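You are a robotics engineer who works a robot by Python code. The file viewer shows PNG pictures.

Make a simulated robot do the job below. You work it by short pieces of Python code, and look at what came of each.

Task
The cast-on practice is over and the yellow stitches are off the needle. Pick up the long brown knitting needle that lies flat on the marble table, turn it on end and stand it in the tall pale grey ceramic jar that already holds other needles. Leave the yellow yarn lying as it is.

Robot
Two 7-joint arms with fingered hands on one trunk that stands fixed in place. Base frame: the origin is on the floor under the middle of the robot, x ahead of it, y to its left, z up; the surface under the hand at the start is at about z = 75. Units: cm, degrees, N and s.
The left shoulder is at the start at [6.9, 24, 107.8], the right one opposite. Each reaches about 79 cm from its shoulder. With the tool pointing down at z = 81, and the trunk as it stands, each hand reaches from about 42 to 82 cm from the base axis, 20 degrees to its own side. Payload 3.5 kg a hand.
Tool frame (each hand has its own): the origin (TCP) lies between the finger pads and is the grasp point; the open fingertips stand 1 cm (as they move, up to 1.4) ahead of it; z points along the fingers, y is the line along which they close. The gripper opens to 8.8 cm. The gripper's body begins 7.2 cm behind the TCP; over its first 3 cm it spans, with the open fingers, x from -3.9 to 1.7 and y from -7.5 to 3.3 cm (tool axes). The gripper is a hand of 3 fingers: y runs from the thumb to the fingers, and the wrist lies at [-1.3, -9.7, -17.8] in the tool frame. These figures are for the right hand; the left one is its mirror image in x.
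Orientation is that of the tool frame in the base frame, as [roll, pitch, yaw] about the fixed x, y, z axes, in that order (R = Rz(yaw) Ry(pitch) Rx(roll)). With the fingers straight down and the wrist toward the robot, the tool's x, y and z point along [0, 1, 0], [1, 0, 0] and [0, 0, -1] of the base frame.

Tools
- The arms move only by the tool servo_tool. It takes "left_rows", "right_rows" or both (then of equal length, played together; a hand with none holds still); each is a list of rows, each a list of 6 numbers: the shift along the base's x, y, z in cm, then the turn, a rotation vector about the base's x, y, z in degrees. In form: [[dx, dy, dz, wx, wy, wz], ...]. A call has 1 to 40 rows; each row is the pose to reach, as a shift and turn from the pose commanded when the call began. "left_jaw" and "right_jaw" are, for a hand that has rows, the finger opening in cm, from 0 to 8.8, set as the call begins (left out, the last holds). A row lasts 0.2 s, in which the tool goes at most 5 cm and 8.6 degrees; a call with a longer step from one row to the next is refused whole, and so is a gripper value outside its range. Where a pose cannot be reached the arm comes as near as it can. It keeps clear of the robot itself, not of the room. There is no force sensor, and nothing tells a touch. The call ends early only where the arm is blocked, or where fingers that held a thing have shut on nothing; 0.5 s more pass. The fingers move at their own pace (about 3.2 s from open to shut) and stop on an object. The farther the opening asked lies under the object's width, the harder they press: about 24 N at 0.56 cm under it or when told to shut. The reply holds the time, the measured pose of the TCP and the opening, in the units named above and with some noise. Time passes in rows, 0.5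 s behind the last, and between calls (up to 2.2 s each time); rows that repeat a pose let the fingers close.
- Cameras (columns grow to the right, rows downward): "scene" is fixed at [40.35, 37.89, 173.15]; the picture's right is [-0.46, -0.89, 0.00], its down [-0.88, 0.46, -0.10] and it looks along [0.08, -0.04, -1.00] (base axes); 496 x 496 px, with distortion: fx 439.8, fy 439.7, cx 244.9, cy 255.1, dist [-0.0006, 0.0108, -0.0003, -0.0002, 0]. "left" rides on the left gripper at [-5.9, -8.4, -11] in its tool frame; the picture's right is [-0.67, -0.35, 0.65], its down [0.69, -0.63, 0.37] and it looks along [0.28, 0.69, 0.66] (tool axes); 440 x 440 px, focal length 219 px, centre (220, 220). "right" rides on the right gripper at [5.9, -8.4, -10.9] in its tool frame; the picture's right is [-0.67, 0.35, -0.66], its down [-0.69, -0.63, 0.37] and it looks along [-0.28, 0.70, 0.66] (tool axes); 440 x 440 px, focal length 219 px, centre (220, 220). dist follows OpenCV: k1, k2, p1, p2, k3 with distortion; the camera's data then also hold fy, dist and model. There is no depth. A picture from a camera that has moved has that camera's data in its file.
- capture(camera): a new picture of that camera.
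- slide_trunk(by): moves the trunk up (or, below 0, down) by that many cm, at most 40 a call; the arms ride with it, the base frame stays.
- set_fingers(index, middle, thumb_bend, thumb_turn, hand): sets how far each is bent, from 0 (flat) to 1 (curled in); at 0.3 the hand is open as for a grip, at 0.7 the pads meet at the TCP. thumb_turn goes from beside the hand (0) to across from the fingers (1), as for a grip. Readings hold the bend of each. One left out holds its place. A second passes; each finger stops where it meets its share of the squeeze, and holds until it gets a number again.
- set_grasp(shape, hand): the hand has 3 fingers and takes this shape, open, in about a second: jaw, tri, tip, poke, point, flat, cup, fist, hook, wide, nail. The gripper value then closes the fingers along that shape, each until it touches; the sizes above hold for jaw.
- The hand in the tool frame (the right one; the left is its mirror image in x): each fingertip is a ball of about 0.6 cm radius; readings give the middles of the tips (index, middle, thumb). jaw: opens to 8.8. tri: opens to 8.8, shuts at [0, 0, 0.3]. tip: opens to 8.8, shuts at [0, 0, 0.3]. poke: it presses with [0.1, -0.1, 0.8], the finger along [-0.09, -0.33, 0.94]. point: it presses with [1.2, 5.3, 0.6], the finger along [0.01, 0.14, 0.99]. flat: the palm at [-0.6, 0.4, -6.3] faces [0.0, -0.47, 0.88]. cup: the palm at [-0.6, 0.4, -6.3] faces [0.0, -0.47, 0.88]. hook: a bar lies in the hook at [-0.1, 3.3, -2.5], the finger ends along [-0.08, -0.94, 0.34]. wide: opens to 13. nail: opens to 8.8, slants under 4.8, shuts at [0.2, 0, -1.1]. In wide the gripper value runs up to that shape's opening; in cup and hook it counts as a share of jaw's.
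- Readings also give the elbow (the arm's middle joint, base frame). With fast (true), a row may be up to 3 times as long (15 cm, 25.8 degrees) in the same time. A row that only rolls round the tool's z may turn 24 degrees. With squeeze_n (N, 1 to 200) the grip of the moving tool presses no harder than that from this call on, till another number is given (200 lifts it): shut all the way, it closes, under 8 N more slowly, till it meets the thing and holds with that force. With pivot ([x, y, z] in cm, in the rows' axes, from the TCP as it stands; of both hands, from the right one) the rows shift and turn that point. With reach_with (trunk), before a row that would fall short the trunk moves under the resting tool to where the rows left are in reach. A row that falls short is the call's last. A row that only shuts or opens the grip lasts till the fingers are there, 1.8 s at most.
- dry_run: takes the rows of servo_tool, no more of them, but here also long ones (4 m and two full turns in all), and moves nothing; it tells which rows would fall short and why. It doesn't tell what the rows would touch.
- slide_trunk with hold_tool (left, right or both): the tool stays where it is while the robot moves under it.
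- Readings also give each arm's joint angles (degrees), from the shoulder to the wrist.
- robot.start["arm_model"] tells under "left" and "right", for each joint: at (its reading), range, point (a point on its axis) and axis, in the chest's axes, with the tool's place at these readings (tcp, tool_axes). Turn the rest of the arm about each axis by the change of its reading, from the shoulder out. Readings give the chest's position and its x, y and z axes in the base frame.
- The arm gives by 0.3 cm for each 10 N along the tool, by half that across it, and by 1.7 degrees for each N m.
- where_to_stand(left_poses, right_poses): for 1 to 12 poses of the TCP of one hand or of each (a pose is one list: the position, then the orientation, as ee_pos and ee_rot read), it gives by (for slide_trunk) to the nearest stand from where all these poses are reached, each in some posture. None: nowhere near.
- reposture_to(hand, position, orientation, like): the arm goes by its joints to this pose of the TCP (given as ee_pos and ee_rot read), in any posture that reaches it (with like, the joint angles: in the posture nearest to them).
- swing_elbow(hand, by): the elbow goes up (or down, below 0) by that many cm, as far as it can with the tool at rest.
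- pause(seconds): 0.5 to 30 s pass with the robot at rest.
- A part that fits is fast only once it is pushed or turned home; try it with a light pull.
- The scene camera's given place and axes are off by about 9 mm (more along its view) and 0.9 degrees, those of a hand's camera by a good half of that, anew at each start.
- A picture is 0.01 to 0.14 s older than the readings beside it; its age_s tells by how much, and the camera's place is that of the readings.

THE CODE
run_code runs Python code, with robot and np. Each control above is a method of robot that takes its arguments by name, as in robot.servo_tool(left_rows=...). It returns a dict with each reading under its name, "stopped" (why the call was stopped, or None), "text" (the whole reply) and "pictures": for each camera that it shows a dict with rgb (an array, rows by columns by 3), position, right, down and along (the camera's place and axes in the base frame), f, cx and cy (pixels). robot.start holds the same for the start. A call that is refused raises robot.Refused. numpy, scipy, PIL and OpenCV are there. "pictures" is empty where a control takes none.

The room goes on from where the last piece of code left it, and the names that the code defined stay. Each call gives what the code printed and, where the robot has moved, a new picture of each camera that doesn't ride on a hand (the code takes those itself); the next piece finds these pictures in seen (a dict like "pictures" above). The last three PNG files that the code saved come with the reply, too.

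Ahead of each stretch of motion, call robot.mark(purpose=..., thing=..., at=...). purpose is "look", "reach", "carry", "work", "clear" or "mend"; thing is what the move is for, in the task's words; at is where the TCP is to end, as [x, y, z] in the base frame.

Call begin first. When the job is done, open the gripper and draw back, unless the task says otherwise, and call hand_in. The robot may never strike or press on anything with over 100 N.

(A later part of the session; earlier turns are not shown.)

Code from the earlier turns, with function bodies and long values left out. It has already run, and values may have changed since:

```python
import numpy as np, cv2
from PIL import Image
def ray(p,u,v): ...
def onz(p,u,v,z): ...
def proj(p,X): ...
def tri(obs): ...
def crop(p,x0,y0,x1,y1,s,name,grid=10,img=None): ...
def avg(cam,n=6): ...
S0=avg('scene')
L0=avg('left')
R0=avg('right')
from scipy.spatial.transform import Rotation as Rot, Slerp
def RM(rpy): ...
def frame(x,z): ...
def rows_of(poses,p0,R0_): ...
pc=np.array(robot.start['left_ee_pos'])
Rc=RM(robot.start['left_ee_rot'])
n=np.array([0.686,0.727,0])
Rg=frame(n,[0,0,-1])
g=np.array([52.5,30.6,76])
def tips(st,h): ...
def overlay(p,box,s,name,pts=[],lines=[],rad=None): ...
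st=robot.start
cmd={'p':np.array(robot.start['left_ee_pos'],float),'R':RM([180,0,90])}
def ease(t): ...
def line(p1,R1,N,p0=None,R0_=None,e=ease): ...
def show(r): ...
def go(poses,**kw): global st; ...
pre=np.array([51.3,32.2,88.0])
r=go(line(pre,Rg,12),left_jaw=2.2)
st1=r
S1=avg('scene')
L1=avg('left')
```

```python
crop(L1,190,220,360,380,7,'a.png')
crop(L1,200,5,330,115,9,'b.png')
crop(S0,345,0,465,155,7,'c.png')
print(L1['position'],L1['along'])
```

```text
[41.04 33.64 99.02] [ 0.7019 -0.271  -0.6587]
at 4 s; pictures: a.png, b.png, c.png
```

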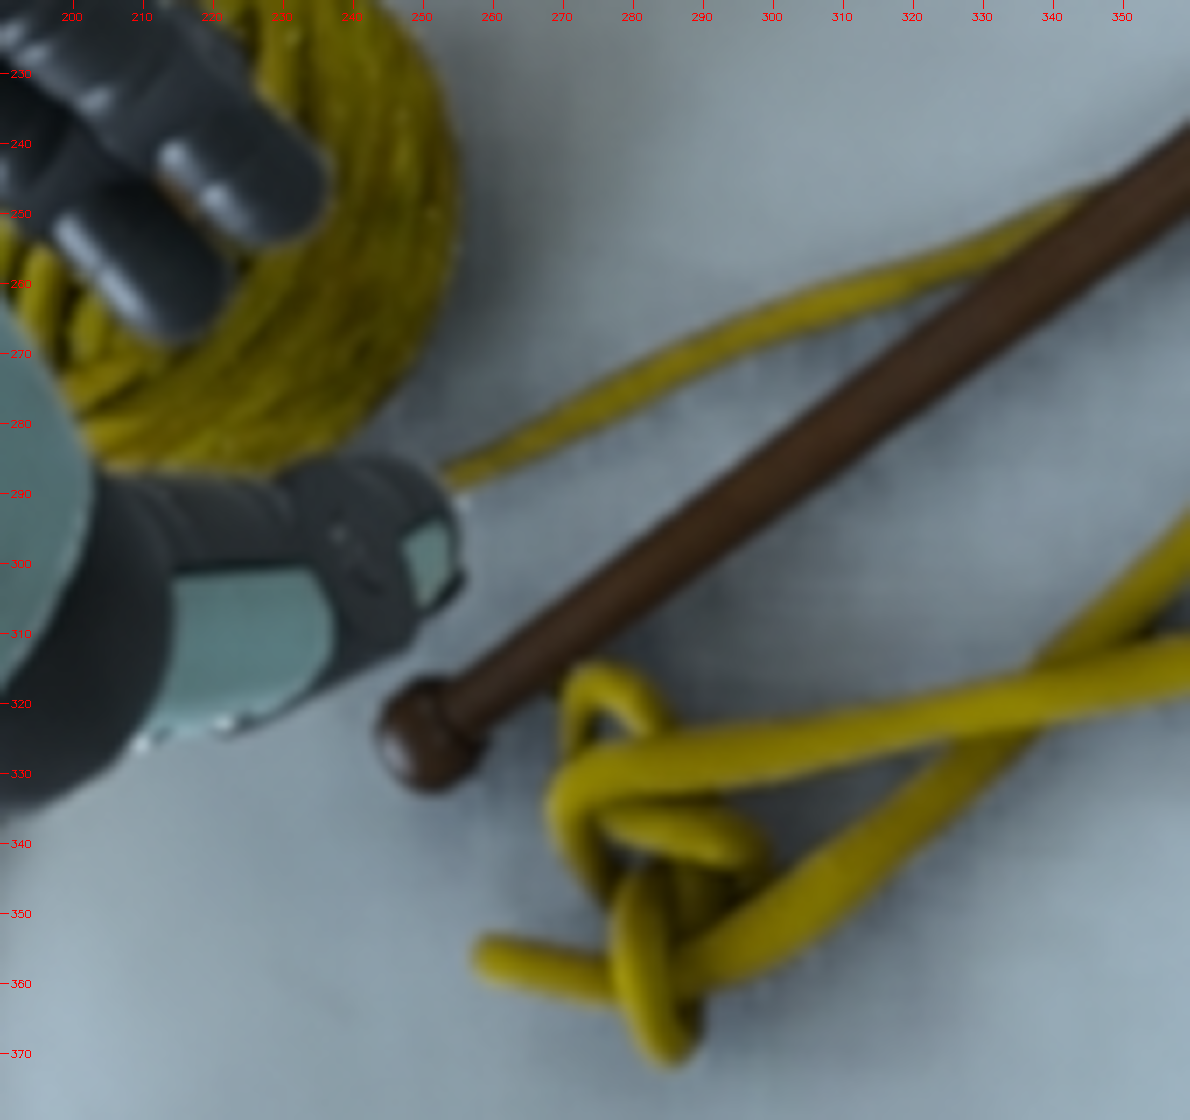

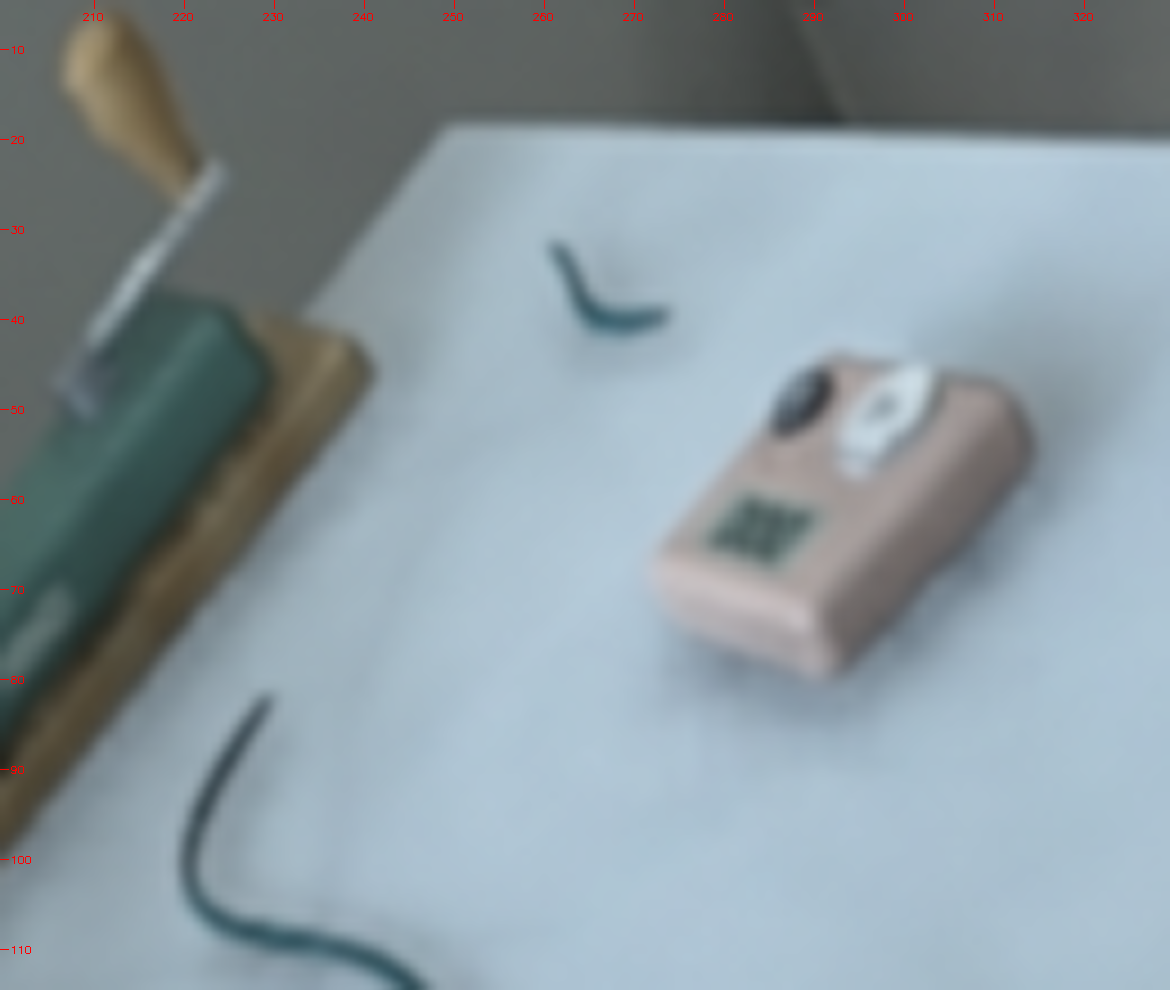

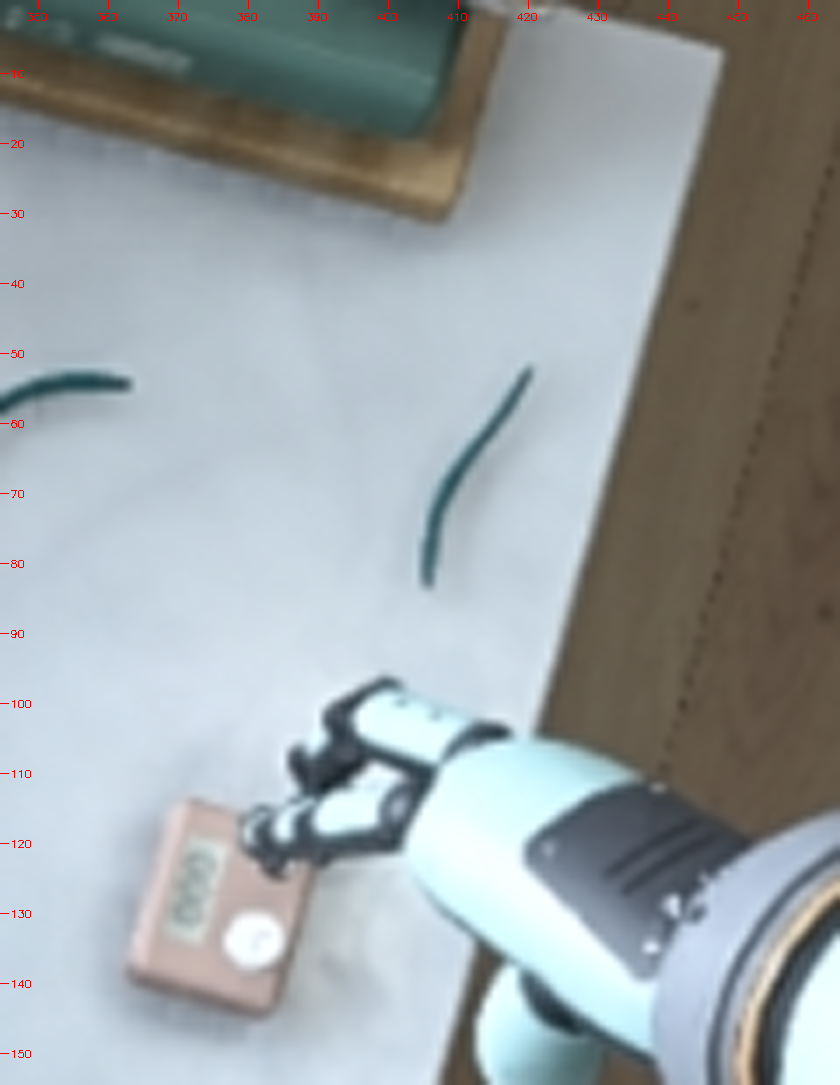

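```python
overlay(R0,(140,180,300,360),6,'a.png',tips(robot.start,'right'),rad=.6)
crop(L0,190,190,330,330,8,'b.png')
crop(S1,150,60,270,330,4,'c.png')
```

```text
at 4 s; pictures: a.png, b.png, c.png
```

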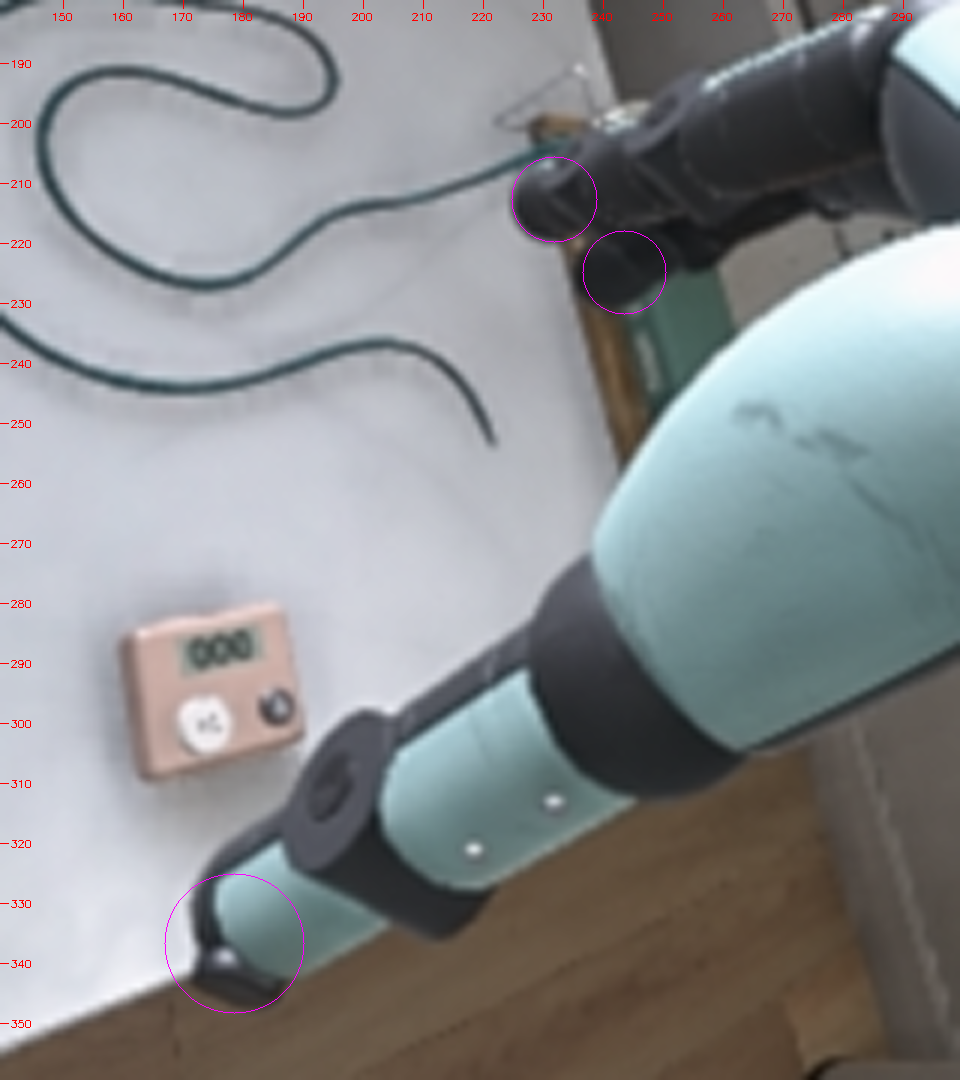

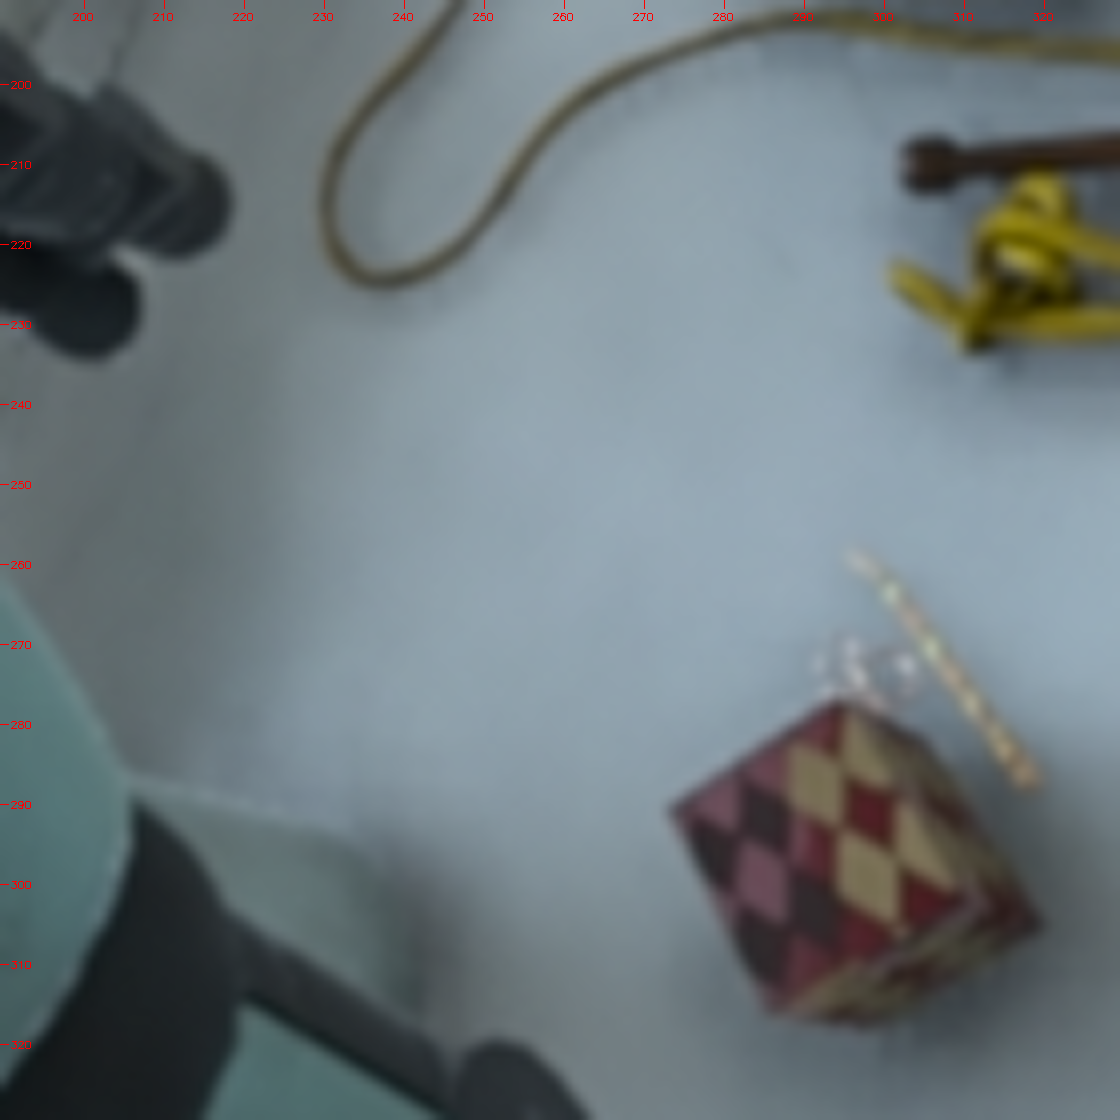

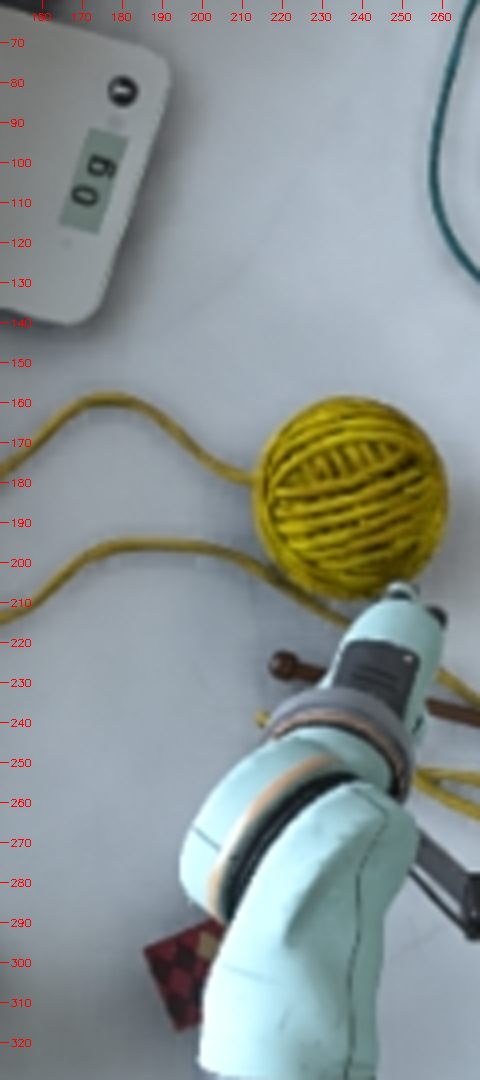

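```python
from scipy.optimize import least_squares
def corr(p,x):
    A=np.c_[p['right'],p['down'],p['along']]; U,_,V=np.linalg.svd(A);A=U@V
    q=dict(p); q['position']=np.array(p['position'])+A@x[:3]
    B=A@Rot.from_rotvec(x[3:6],degrees=True).as_matrix()
    q['right'],q['down'],q['along']=B.T
    return q
views={'S':(S0,0),'L0':(L0,1),'L1':(L1,1),'R0':(R0,2)}
# name: (obs, height above table or None)
feat={
'knob':({'S':(220.5,225.8),'L0':(305.7,210),'L1':(251.3,324.6)},(0.8,0.15)),
'ycross':({'S':(252,252.7),'L0':(350,227),'L1':(337,320)},(0.6,0.3)),
'yend':({'S':(215,239),'L0':(302,223.5),'L1':(259.5,356)},None),
'gend':({'S':(362.7,54.5),'R0':(221.7,253.3),'L1':(229.2,82.2)},(0.15,0.1)),
's1':({'S':(420.2,52.4),'L1':(261.3,31.7)},(0.15,0.1)),
's2':({'S':(405.7,82.8),'L1':(273.4,39.5)},(0.15,0.1)),
'corner':({'S':(447.8,6.5),'L1':(249.2,18.2)},(0,0.1)),
'btn':({'S':(380.8,133.8),'R0':(173.7,300),'L1':(298,50)},None),
'disp':({'S':(372.3,126.7),'R0':(176.5,287.7),'L1':(284,63.3)},None),
'scale':({'S':(180.2,82.2),'R0':(138,113),'L0':(255.5,125)},None),
'cube':({'S':(185.8,297),'L0':(273,290.7)},None),
'cube2':({'S':(194.2,317.5),'L0':(286,316)},None),
'ball':({'S':(237.3,184),'L0':(311,159.5),'L1':(210,246)},None),
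}
wt={'ball':4,'ycross':2,'yend':1.2}
known=[('L0',tips(robot.start,'left')[0],(211.3,214.7),.8),('L0',tips(robot.start,'left')[1],(200,227.3),.8),
('L1',tips(st1,'left')[0],(228.3,246),.8),('L1',tips(st1,'left')[1],(214.3,260.3),.8),
('R0',tips(robot.start,'right')[0],(231.5,212.5),.8),('R0',tips(robot.start,'right')[1],(242.3,224.3),.8),
('R0',tips(robot.start,'right')[2],(183,329),3),('L0',tips(robot.start,'left')[2],(274,357),3),
('S',tips(robot.start,'right')[0],(384,120.5),2),('S',tips(robot.start,'right')[2],(418,172),2)]
mir=[((231.7,313),(213.5,345)),((218.5,321),(230.3,353.3)),((195,310.5),(259.5,336)),((171.5,342),(287,373.5))]
def T(s,h,X): return RM(s[h+'_ee_rot']).apply(X)+np.array(s[h+'_ee_pos'])
def solve(zprior=1.0):
    names=list(feat); vn=list(views)
    X0=[tri([(views[v][0],*uv) for v,uv in feat[k][0].items()])[0] for k in names]
    x0=np.r_[np.zeros(18),75,np.zeros(6*len(vn)),np.ravel(X0),np.tile([0,-5,-2],len(mir))]
    o1=19+6*len(vn)
    def cams(x): return {v:corr(corr(views[v][0],x[6*views[v][1]:6*views[v][1]+6]),x[19+6*i:25+6*i]) for i,v in enumerate(vn)}
    def res(x,pr=False):
        C=cams(x); r=[]
        r+=list(x[:6]/[.7,.7,1.2,.7,.7,.7])+list(x[6:18]/([.6,.6,.8,.5,.5,.5]*2))+[(x[18]-75)/zprior]
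        r+=list(x[19:o1]/([.05,.05,.05,.12,.12,.12]*len(vn)))
        for i,k in enumerate(names):
            X=x[o1+3*i:o1+3*i+3]; e=[]
            for v,uv in feat[k][0].items(): e+=list(proj(C[v],X)-uv)
            r+=list(np.array(e)/wt.get(k,.6))
            if feat[k][1]: r.append((X[2]-x[18]-feat[k][1][0])/feat[k][1][1])
            if pr: print(k,X.round(2),np.round(e,1))
        for v,X,uv,s in known:
            e=proj(C[v],X)-uv; r+=list(e/s)
            if pr: print(v,e.round(1))
        for j,(a,b) in enumerate(mir):
            X=x[o1+3*len(names)+3*j:][:3]
            e=np.r_[proj(C['R0'],T(robot.start,'right',X))-a,proj(C['L0'],T(robot.start,'left',X*[-1,1,1]))-b]; r+=list(e/1.2)
            if pr: print('mir',X.round(2),e.round(1))
        return np.array(r)
    s=least_squares(res,x0); res(s.x,True)
    cov=np.linalg.inv(s.jac.T@s.jac); sd=np.sqrt(np.diag(cov))
    print(s.x[:18].reshape(3,6).round(2),'table',s.x[18],sd[18],'knob sd',sd[o1:o1+3],'cost',s.cost)
    return s.x,cams(s.x),{k:s.x[o1+3*i:o1+3*i+3] for i,k in enumerate(names)}
xs,C,PX=solve()
```

```text
knob [56.87 36.23 75.95] [-0.  -0.1  0.   0.2 -0.  -0. ]
ycross [48.46 33.17 75.76] [-1.6 -0.4 -0.8  0.2  0.8 -0.8]
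yend [54.78 38.58 76.55] [ 0.4 -0.5 -0.3 -0.1  0.2  0.2]
gend [ 76.81 -11.71  75.3 ] [-0.1 -0.   0.1  0.2  0.   0.1]
s1 [ 70.86 -23.71  75.27] [ 0.   0.1 -0.2 -0.1]
s2 [ 66.13 -17.08  75.3 ] [ 0.  -0.   0.1  0.1]
corner [ 77.61 -35.17  75.12] [-0.1  0.  -0.1 -0.2]
btn [57.87 -5.07 77.37] [ 0.2  0.3  0.1 -0.1 -0.1  0.1]
disp [60.38 -4.41 76.96] [ 0.1 -0.1 -0.1 -0.2  0.1 -0. ]
scale [90.35 28.83 76.7 ] [-0.   0.   0.  -0.1  0.1  0. ]
cube [46.22 49.92 79.97] [-0.1  0.2  0.1 -0.1]
cube2 [41.62 50.32 79.82] [ 0.  -0.1 -0.   0.1]
ball [62.48 28.78 79.92] [ 0.3  0.  -1.3  0.5  0.5 -0.6]
L0 [-0.   0.2]
L0 [-0.4  0.2]
L1 [-0.  -0.1]
L1 [ 0.4 -0.7]
R0 [-0.2  0.2]
R0 [ 0.2 -0. ]
R0 [-1.1  0.7]
L0 [-1.3  1.7]
S [-0.9 -1.1]
S [0.  0.4]
mir [ 0.28 -4.58 -3.77] [ 0.5  0.1  0.4 -0.1]
mir [ 0.21 -4.84 -2.94] [ 0.2  0.1  0.2 -0. ]
mir [ 0.78 -4.5  -1.5 ] [-0.5 -0.3 -0.4  0.2]
mir [ 0.33 -5.81  0.14] [-0.2 -0.1 -0.2  0.1]
[[-0.24 -0.09  0.02 -0.37 -0.33  0.63]
 [-0.2  -0.31  1.36  0.04 -0.4  -0.32]
 [-0.08  0.06 -0.69  0.11  0.24  0.3 ]] table 75.13495561437843 0.3484353632110111 knob sd [0.24738949 0.11897231 0.35823631] cost 8.781765547388755
at 4 s; pictures: none, as the robot has not moved
```

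```python
K=PX['knob']; zt=xs[18]
TIP=onz(C['S'],369.5,267.3,zt+1.2)
n3=(K-TIP)/np.linalg.norm(K-TIP);print('tip',TIP,'len',np.linalg.norm(K-TIP),n3,np.degrees(np.arctan2(n3[1],n3[0])))
n=np.r_[n3[:2],0];n/=np.linalg.norm(n); m=np.array([n[1],-n[0],0])
def loc(X): return np.array([(X-K)@n,(X-K)@m,X[2]-zt]).round(2)
# needle points in L1 intersected with vertical plane of needle
def onplane(p,u,v,X0,N):
    o,d=ray(p,u,v); return o+d*((X0-o)@N)/(d@N)
from scipy.ndimage import map_coordinates
def prof(p,u,v,du,dv,w=12):
    t=np.arange(-w,w+.01,.25); g=p['rgb'][...,1].astype(float)
    a=map_coordinates(g,[v+t*dv,u+t*du],order=1); i=np.argmin(np.where(abs(t)<4,a,999))
    l=i;thl=(a[i]+a[:6].mean())/2
    while l>0 and a[l]<thl:l-=1
    r=i;thr=(a[i]+a[-6:].mean())/2
    while r<len(t)-1 and a[r]<thr:r+=1
    c=(t[l]+t[r])/2; return u+c*du,v+c*dv,t[r]-t[l]-.25
for u,v in [(268,312),(280,302),(290,294.5),(300,287),(310,280),(320,272),(365,238),(380,227),(400,212),(430,190)]:
    a,b,w=prof(L1,u,v,.6,.8,10);X=onplane(C['L1'],a,b,K,m);print('L1',round(a,1),round(b,1),loc(X),w*((X-C['L1']['position'])@C['L1']['along'])/219.2)
for u,v in [(240,231.3),(250,234),(258,236.3),(330,256.3),(340,259)]:
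    a,b,w=prof(S0,u,v,-.27,.96,6);X=onz(C['S'],a,b,zt+.95);print('S',loc(X),w*((X-C['S']['position'])@C['S']['along'])/440)
for u,v in [(255,287.5),(270,279),(290,269),(310,262),(330,255.5)]: print('yarnR',loc(onz(C['L1'],u,v,zt+.3)))
for u,v,h in [(275,317,1.5),(283,323,.5),(290,328,1.5),(310,325,1.2),(337,320,.9),(360,316,.6)]: print('yarnL',loc(onz(C['L1'],u,v,zt+h)))
for u,v in [(231,232.5),(234.5,236),(240,245),(252,253),(270,254)]: print('yarnL S',loc(onz(C['S'],u,v,zt+1)))
print('ball',loc(PX['ball']))
Rg_=RM(st1['left_ee_rot'])
for z in [92,94]:
  for uv in [(250,205),(247,207),(260,212)]: print('knuckle',Rg_.inv().apply(onz(C['S'],*uv,z)-st1['left_ee_pos']).round(2))
print('tcp',loc(np.array(st1['left_ee_pos'])))
```

```text
tip [33.07981093 11.70193516 76.33495561] len 34.173807424556855 [ 0.69620011  0.71775897 -0.01128975] 45.87353015589981
L1 268.1 312.1 [-2.51  0.    0.84] 1.0156799366564269
L1 280.5 302.7 [-4.29 -0.    0.89] 0.9911994892821151
L1 290.4 295.1 [-5.67  0.    0.96] 0.9972728906082896
L1 300.6 287.8 [-6.97 -0.    0.92] 1.0314849371898158
L1 310.4 280.5 [-8.21  0.    0.94] 0.9888902678005399
L1 320.7 272.9 [-9.46  0.    0.94] 1.0204167889968092
L1 366.0 239.3 [-14.49  -0.     0.99] 1.0826159898345034
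L1 380.8 228.0 [-15.99   0.     1.07] 1.0334673645733765
L1 400.8 213.1 [-17.91   0.     1.08] 1.0663458220012887
L1 430.5 190.7 [-20.54  -0.     1.17] 1.0186199257633681
S [-4.54 -0.1   0.95] 0.9457600661394117
S [-6.85 -0.08  0.95] 0.945091219019442
S [-8.7  -0.09  0.95] 0.9445299109382921
S [-2.523e+01  1.000e-02  9.500e-01] 1.0502353011046426
S [-2.751e+01 -2.000e-02  9.500e-01] 0.9389789694813985
yarnR [-2.22  3.39  0.3 ]
yarnR [-4.41  3.05  0.3 ]
yarnR [-7.02  2.52  0.3 ]
yarnR [-9.21  1.78  0.3 ]
yarnR [-11.17   1.06   0.3 ]
yarnL [-3.24 -1.03  1.5 ]
yarnL [-3.28 -1.61  0.5 ]
yarnL [-4.07 -2.6   1.5 ]
yarnL [-5.81 -3.24  1.2 ]
yarnL [-8.02 -3.97  0.9 ]
yarnL [-9.71 -4.55  0.6 ]
yarnL S [-2.69 -0.86  1.  ]
yarnL S [-3.66 -1.4   1.  ]
yarnL S [-5.39 -3.    1.  ]
yarnL S [-8.44 -3.99  1.  ]
yarnL S [-12.33  -3.12   1.  ]
ball [-1.44  9.21  4.79]
knuckle [ 1.11  4.36 -3.75]
knuckle [ 1.55  3.85 -3.75]
knuckle [-1.04  3.57 -3.75]
knuckle [ 1.01  3.98 -5.75]
knuckle [ 1.44  3.48 -5.75]
knuckle [-1.09  3.2  -5.75]
tcp [-7.05 -1.21 13.1 ]
at 4 s; pictures: none, as the robot has not moved
```

```python
Rg=frame(n,[0,0,-1])
G=K-6.5*n; G[2]=zt+0.95; print(G)
off=np.array(st['left_ee_pos'])-cmd['p']
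robot.mark(purpose='reach',thing='long brown knitting needle',at=G.round(1).tolist())
r=go(line(G+[0,0,3]-off,Rg,6),left_jaw=1.88)
st2=r
L2=avg('left');S2=avg('scene')
c2=corr(L2,xs[6:12])
overlay(c2,(150,170,400,370),5,'a.png',list(tips(st,'left'))+[K],lines=[[K,K-20*n3]],rad=.6)
crop(L2,0,0,440,440,3,'b.png')
print(loc(np.array(st['left_ee_pos'])))
```

```text
[52.34603039 31.56476139 76.08495561]
stopped None
clock 5.2
left_ee_pos [52.39, 31.7, 79.07]
left_ee_rot [180.0, 0.2, 45.7]
left_finger_gap 2.06
left_bend [0.62, 0.62, 0.6, 1.0]
left_fingertips [[-0.55, 1.61, 0.28], [0.87, 1.45, 0.33], [0.06, -1.7, 0.25]]
left_joint angles [34.0, 71.0, -24.9, 101.7, 100.7, -63.2, -2.2]
left_elbow [19.54, 50.47, 98.4]
chest position [4.08, 0.13, 108.25]
cmd [52.56 31.75 78.85] [180.    0.   45.9]
[-6.37 -0.06  3.94]
at 5 s; pictures: scene, a.png, b.png
```

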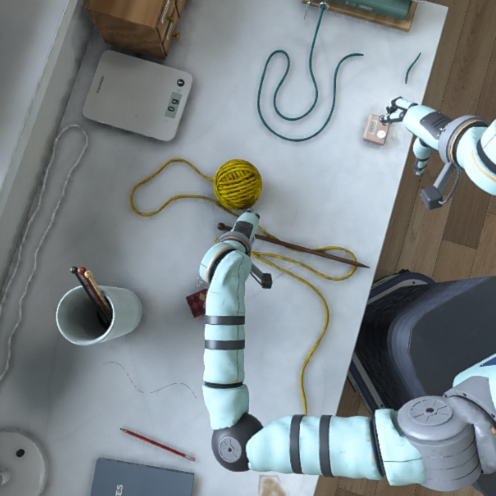

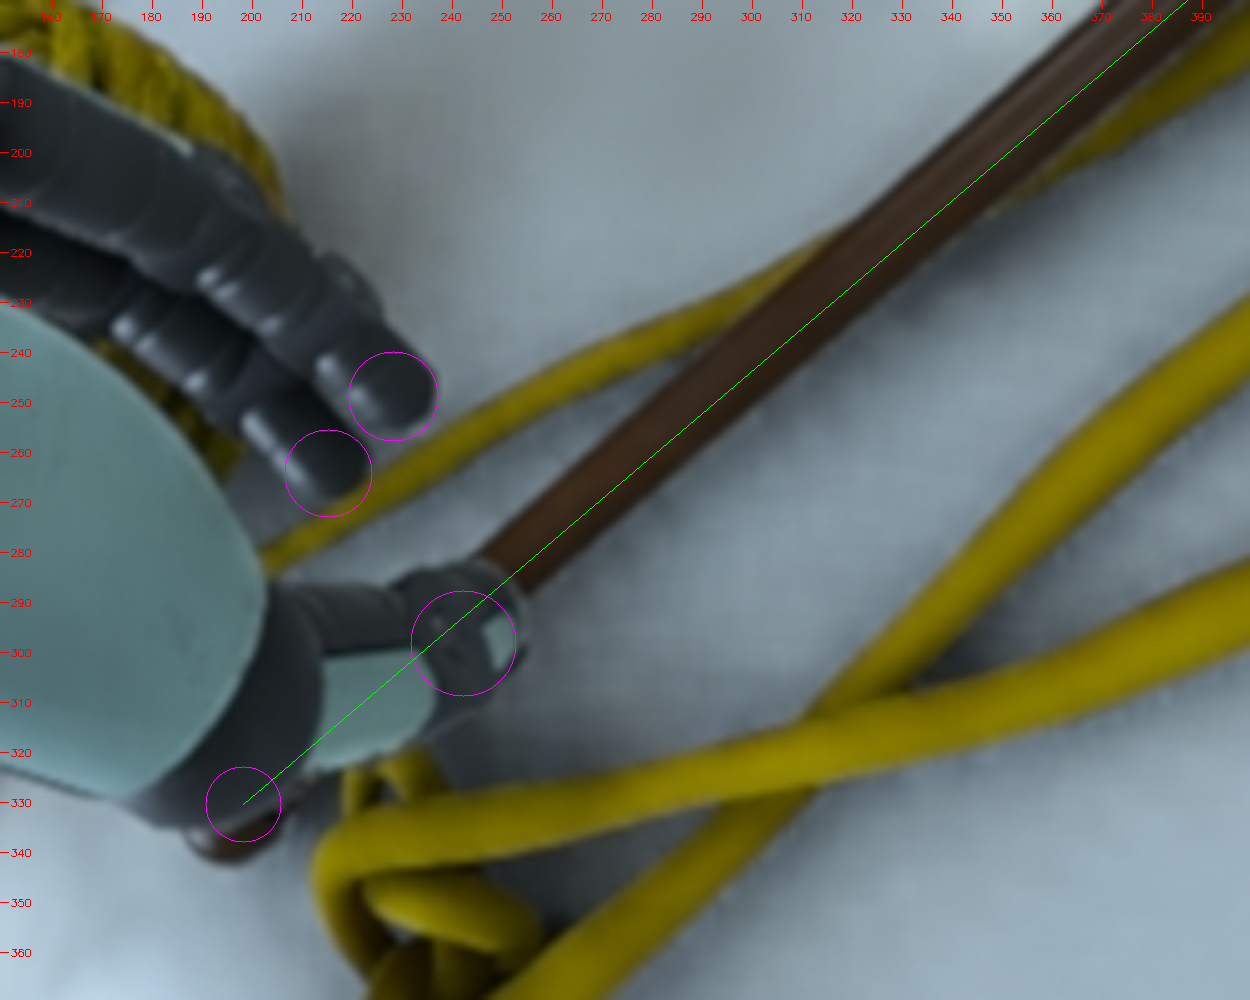

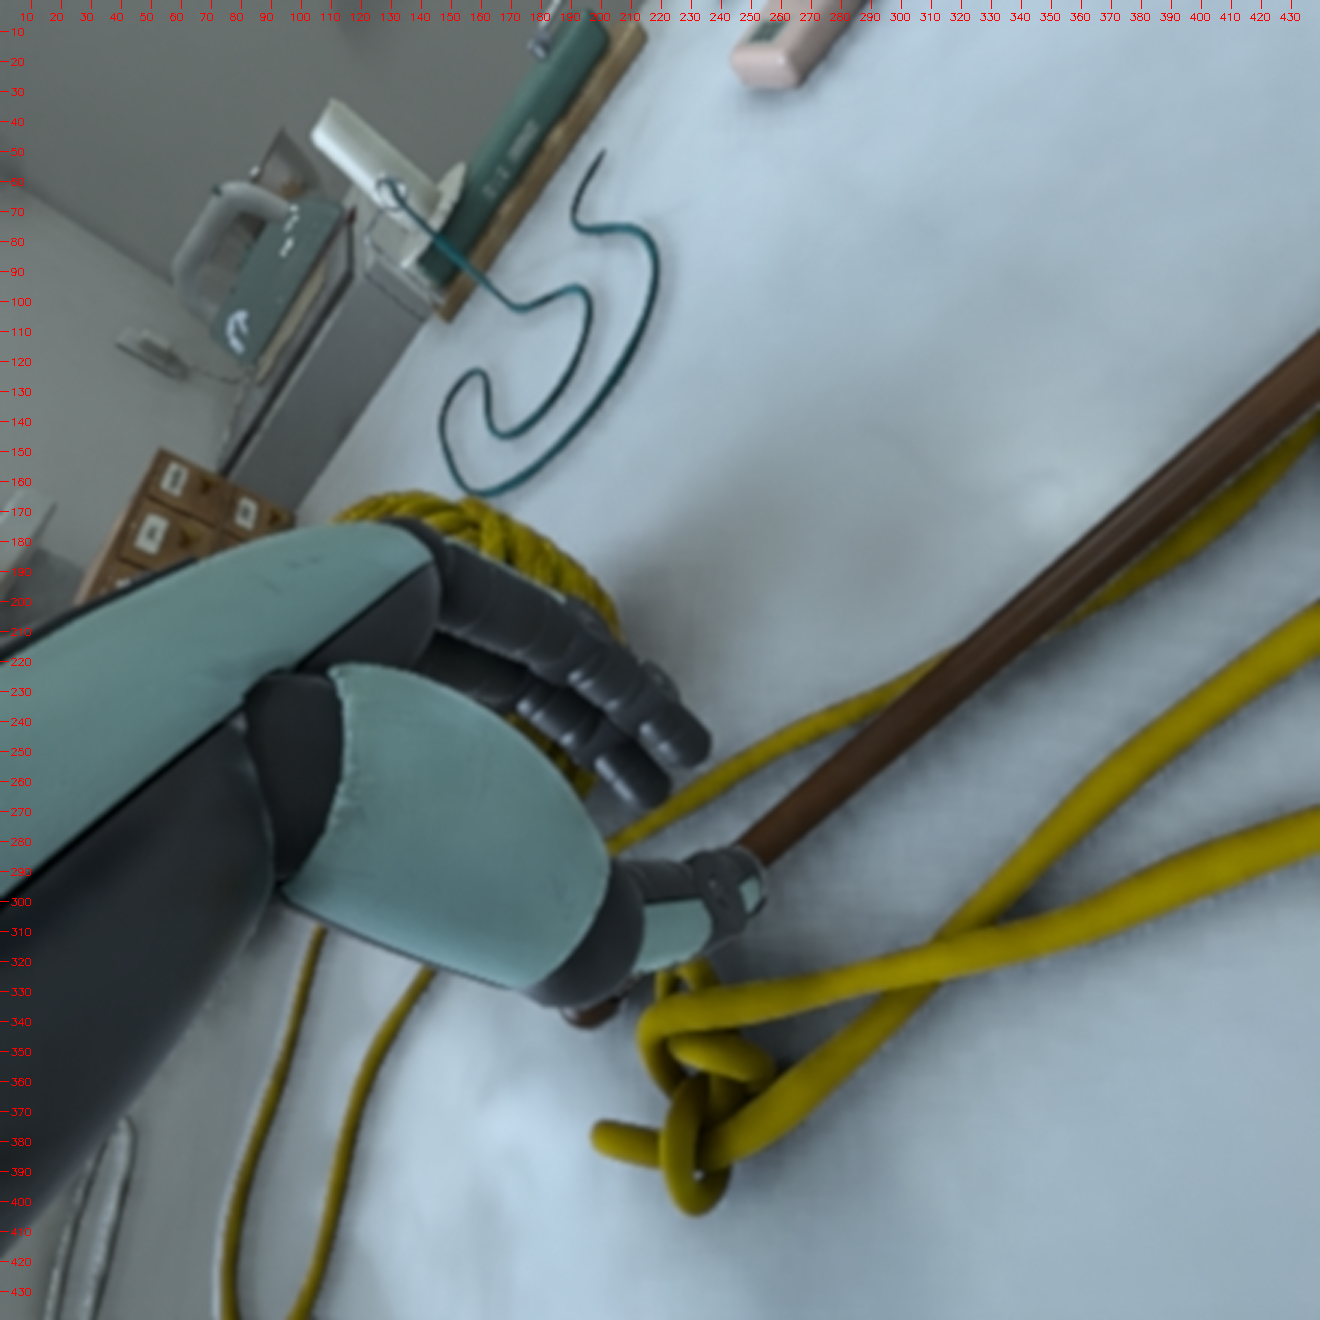

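```python
views['L2']=(L2,1)
feat['knob'][0]['L2']=(196,332.3)
feat['yend'][0]['L2']=(201.5,378)
feat['gend'][0]['L2']=(201,50)
feat['disp'][0]['L2']=(255.3,9.5)
xs,C,PX=solve()
K=PX['knob']; zt=xs[18]
obsN=[]
for u,v in [(268,312),(280,302),(290,294.5),(300,287),(310,280),(320,272),(365,238),(430,190)]: obsN.append(('L1',)+prof(L1,u,v,.6,.8,10)[:2])
for u,v in [(260,276),(270,267),(280,258),(290,249.5),(335,209.5),(370,179),(400,152),(430,125)]: obsN.append(('L2',)+prof(L2,u,v,.66,.75,12)[:2])
for u,v in [(240,231.3),(250,234),(258,236.3),(330,256.3),(340,259)]: obsN.append(('S',)+prof(S0,u,v,-.27,.96,6)[:2])
for u,v in [(330,207.7),(340,207),(350,206)]: obsN.append(('L0',)+prof(L0,u,v,0,1,6)[:2])
def nres(x):
    A=K+m*x[0]+[0,0,x[1]];B=K-30*n+m*x[2]+[0,0,x[3]];dd=(B-A)/np.linalg.norm(B-A);r=[]
    for v,a,b in obsN:
        o,d=ray(C[v],a,b);N=np.cross(d,dd);N/=np.linalg.norm(N);r.append((A-o)@N)
    return np.array(r)
s=least_squares(nres,np.zeros(4));print(s.x,s.fun.round(2))
A=K+m*s.x[0]+[0,0,s.x[1]];B=K-30*n+m*s.x[2]+[0,0,s.x[3]]
G=A+(B-A)*6.5/30;print(G,loc(G),loc(np.array(st['left_ee_pos'])),[loc(t) for t in tips(st,'left')])
```

```text
knob [56.81 36.27 76.13] [-0.   0.  -0.   0.2 -0.3  0.5  0.2 -0.4]
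ycross [48.45 33.18 75.9 ] [-1.5 -0.4 -0.7  0.1  0.8 -0.6]
yend [54.86 38.58 76.48] [ 0.3 -0.8 -0.1 -0.1  0.2 -0.1 -0.   0.2]
gend [ 76.69 -11.57  75.44] [-0.1  0.   0.1  0.2  0.1  0.1 -0.1  0. ]
s1 [ 70.77 -23.51  75.41] [ 0.   0.1 -0.2 -0.1]
s2 [ 66.05 -16.89  75.43] [-0. -0.  0.  0.]
corner [ 77.49 -34.93  75.26] [-0.1  0.  -0.1 -0.2]
btn [57.85 -4.97 77.44] [ 0.2  0.3  0.1 -0.1 -0.1  0.1]
disp [60.34 -4.3  77.06] [ 0.1 -0.1 -0.1 -0.2  0.  -0.1  0.1  0. ]
scale [90.24 28.85 76.86] [-0.  -0.   0.  -0.1  0.2  0. ]
cube [46.23 49.91 80.08] [-0.1  0.2  0.1 -0.1]
cube2 [41.64 50.31 79.94] [ 0.  -0.1 -0.   0.1]
ball [62.46 28.8  80.  ] [ 0.4 -0.  -1.2  0.5  0.4 -0.5]
L0 [-0.1  0.3]
L0 [-0.4  0.3]
L1 [ 0.  -0.1]
L1 [ 0.5 -0.7]
R0 [-0.1  0.2]
R0 [0.3 0. ]
R0 [-0.9  0.7]
L0 [-1.4  1.9]
S [-0.8 -1.2]
S [0.2 0.3]
mir [ 0.25 -4.56 -3.72] [ 0.4  0.1  0.3 -0. ]
mir [ 0.18 -4.83 -2.89] [ 0.1  0.   0.1 -0. ]
mir [ 0.76 -4.49 -1.44] [-0.6 -0.3 -0.5  0.2]
mir [ 0.3  -5.8   0.22] [-0.2 -0.1 -0.1  0.1]
[[-0.16 -0.16  0.09 -0.41 -0.38  0.65]
 [-0.16 -0.31  1.37  0.11 -0.48 -0.28]
 [-0.07  0.07 -0.7   0.17  0.21  0.37]] table 75.27734221877259 0.2514163313257809 knob sd [0.208038   0.09628056 0.24899532] cost 10.378889677834279
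[-0.02393714 -0.18505333 -0.23947405  1.86175743] [ 0.07  0.06  0.06  0.02  0.   -0.02 -0.09 -0.14  0.03  0.02  0.   -0.01
 -0.07 -0.13  0.08  0.2  -0.01  0.   -0.01  0.05  0.02 -0.03 -0.05 -0.06]
[52.23840127 31.64975306 76.38989281] [-6.5  -0.07  1.11] [-6.36  0.    3.79] [array([-6.91,  1.61,  3.51]), array([-5.49,  1.46,  3.46]), array([-6.29, -1.7 ,  3.54])]
at 5 s; pictures: none, as the robot has not moved
```

```python
robot.mark(purpose='reach',thing='long brown knitting needle',at=[52.4,31.7,76.2])
r=go(line(cmd['p']+[0,0,76.22-79.07],Rg,5))
L3=avg('left',3)
r=go([(cmd['p'],Rg)],left_jaw=0,squeeze_n=15)
st4=r
L4=avg('left',4)
overlay(corr(L3,xs[6:12]),(150,170,350,350),5,'a.png',[],lines=[[K,K-20*n3]],rad=.6)
overlay(corr(L4,xs[6:12]),(150,170,350,350),5,'b.png',list(tips(st,'left')),lines=[[K,K-20*n3]],rad=.6)
crop(L4,0,0,440,440,2,'c.png',grid=20)
```

```text
stopped None
clock 6.5
left_ee_pos [52.44, 31.75, 76.14]
left_ee_rot [180.0, 0.2, 45.7]
left_finger_gap 2.06
left_bend [0.62, 0.62, 0.6, 1.0]
left_fingertips [[-0.55, 1.61, 0.28], [0.87, 1.45, 0.33], [0.06, -1.7, 0.25]]
left_joint angles [32.6, 68.0, -26.0, 99.2, 97.9, -60.9, -5.0]
left_elbow [19.65, 49.76, 96.93]
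chest position [4.08, 0.13, 108.25]
cmd [52.56 31.75 76.  ] [180.    0.   45.9]
stopped None
clock 8.2
left_ee_pos [52.4, 31.79, 76.16]
left_ee_rot [180.0, 0.1, 45.7]
left_finger_gap 0.17
left_bend [0.71, 0.72, 0.69, 1.0]
left_fingertips [[-0.46, 0.39, 0.2], [0.93, -0.07, 0.22], [-0.04, -0.3, -0.05]]
left_joint angles [32.5, 68.1, -25.9, 99.3, 97.9, -60.8, -5.0]
left_elbow [19.56, 49.99, 96.48]
chest position [4.07, 0.13, 108.25]
cmd [52.56 31.75 76.  ] [180.    0.   45.9]
at 8 s; pictures: scene, a.png, b.png, c.png
```

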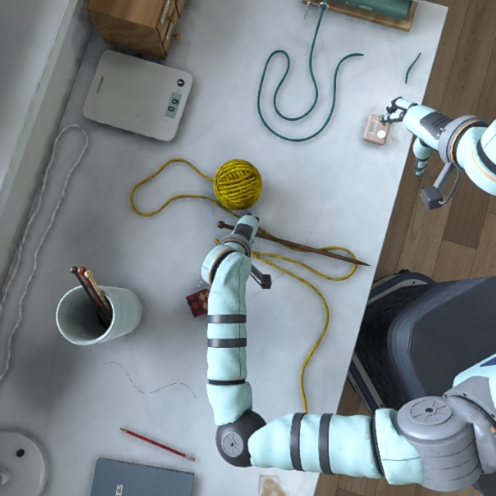

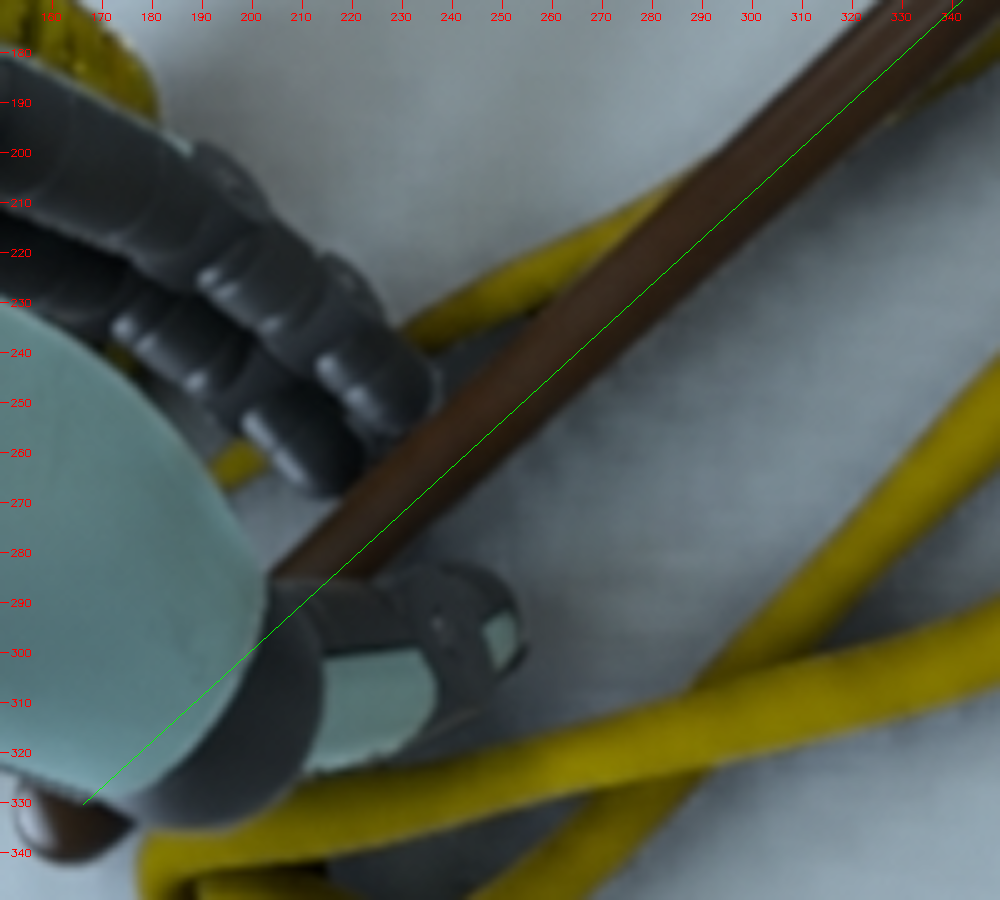

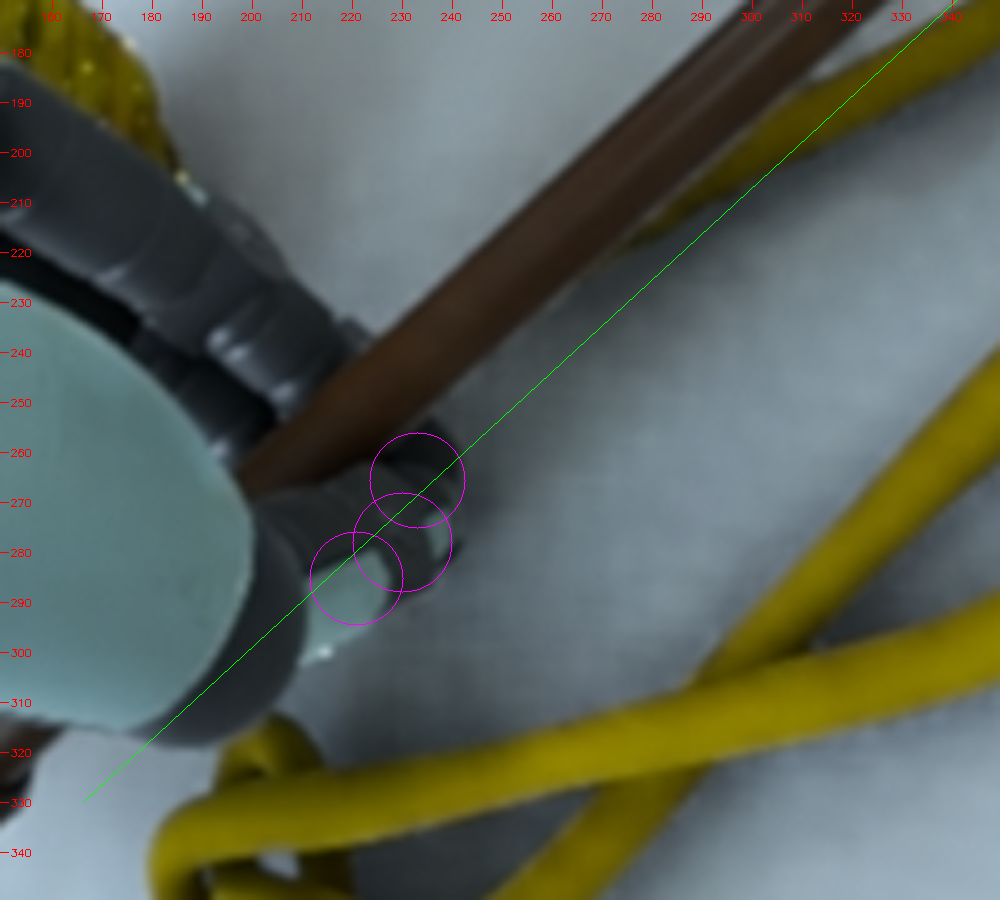

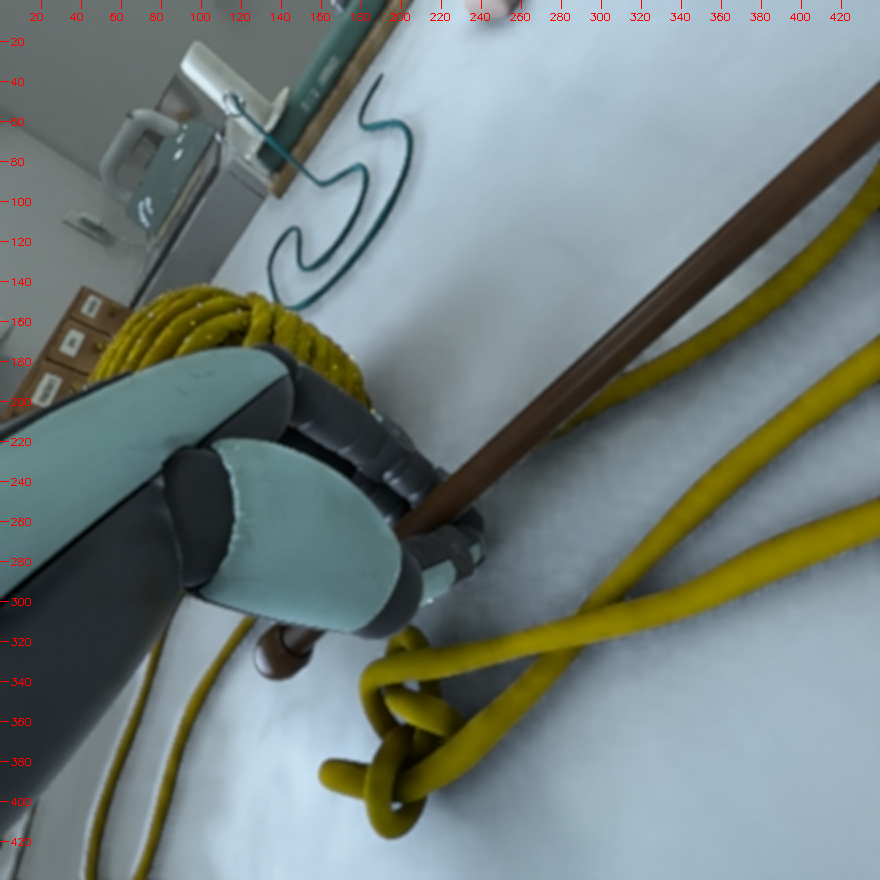

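```python
S4=avg('scene')
crop(S4,205,195,385,305,7,'a.png')
crop(L4,110,220,260,350,8,'b.png')
def brownline(p,u0,v0,u1,v1,w=18,N=14):
    # centre points by the two edges (max gradient of the blue+green channel)
    d=np.array([u1-u0,v1-v0],float);d/=np.linalg.norm(d);q=np.array([-d[1],d[0]]);out=[]
    im=p['rgb'].astype(float); g=(im[...,0]-im[...,1])/(im[...,0]+im[...,1]+10)
    for s in np.linspace(0,1,N):
        u,v=u0+(u1-u0)*s,v0+(v1-v0)*s;t=np.arange(-w,w+.01,.25)
        a=map_coordinates(im[...,1],[v+t*q[1],u+t*q[0]],order=3,mode='nearest');gr=np.gradient(a)
        l=np.argmin(np.where(t<0,gr,0));r=np.argmax(np.where(t>0,gr,0));c=(t[l]+t[r])/2
        out.append((u+c*q[0],v+c*q[1],t[r]-t[l]))
    return np.array(out)
b4=brownline(L4,235,237,425,66);print(b4.round(1))
b3=brownline(L3,245,256,425,86);print(b3.round(1))
bs=brownline(S4,265,234.5,345,257.7,w=4);print(bs.round(1))
```

```text
[[236.4 238.6  17.2]
 [251.  225.4  17.2]
 [265.5 212.1  17.2]
 [280.1 198.9  17.8]
 [294.7 185.8  18.2]
 [309.4 172.7  19. ]
 [324.  159.6  19.5]
 [338.7 146.5  19.8]
 [353.2 133.2  20.2]
 [367.8 120.   20.8]
 [382.3 106.8  21. ]
 [396.9  93.5  21.2]
 [411.5  80.4  21.8]
 [426.   67.1  22. ]]
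[[244.3 255.3  17.5]
 [257.  241.   21.2]
 [272.9 230.   17. ]
 [286.9 217.1  17.5]
 [301.  204.3  17.8]
 [314.8 191.3  17.8]
 [330.4 180.   22.8]
 [342.9 165.5  18.8]
 [357.  152.7  19. ]
 [371.  139.8  19.5]
 [384.9 126.8  19.8]
 [398.9 113.9  20.2]
 [413.  101.   20.8]
 [427.   88.1  21.2]]
[[264.9 234.7   7.5]
 [270.8 237.6   5.2]
 [276.9 239.6   4.2]
 [283.  241.5   4.5]
 [289.1 243.3   4.5]
 [295.4 244.9   4.5]
 [301.5 246.8   4.8]
 [307.6 248.6   4.8]
 [313.9 250.    4.5]
 [320.3 250.7   6.2]
 [326.3 253.1   5. ]
 [332.4 255.    4.8]
 [338.7 256.5   4.2]
 [344.8 258.5   4.2]]
at 8 s; pictures: a.png, b.png
```

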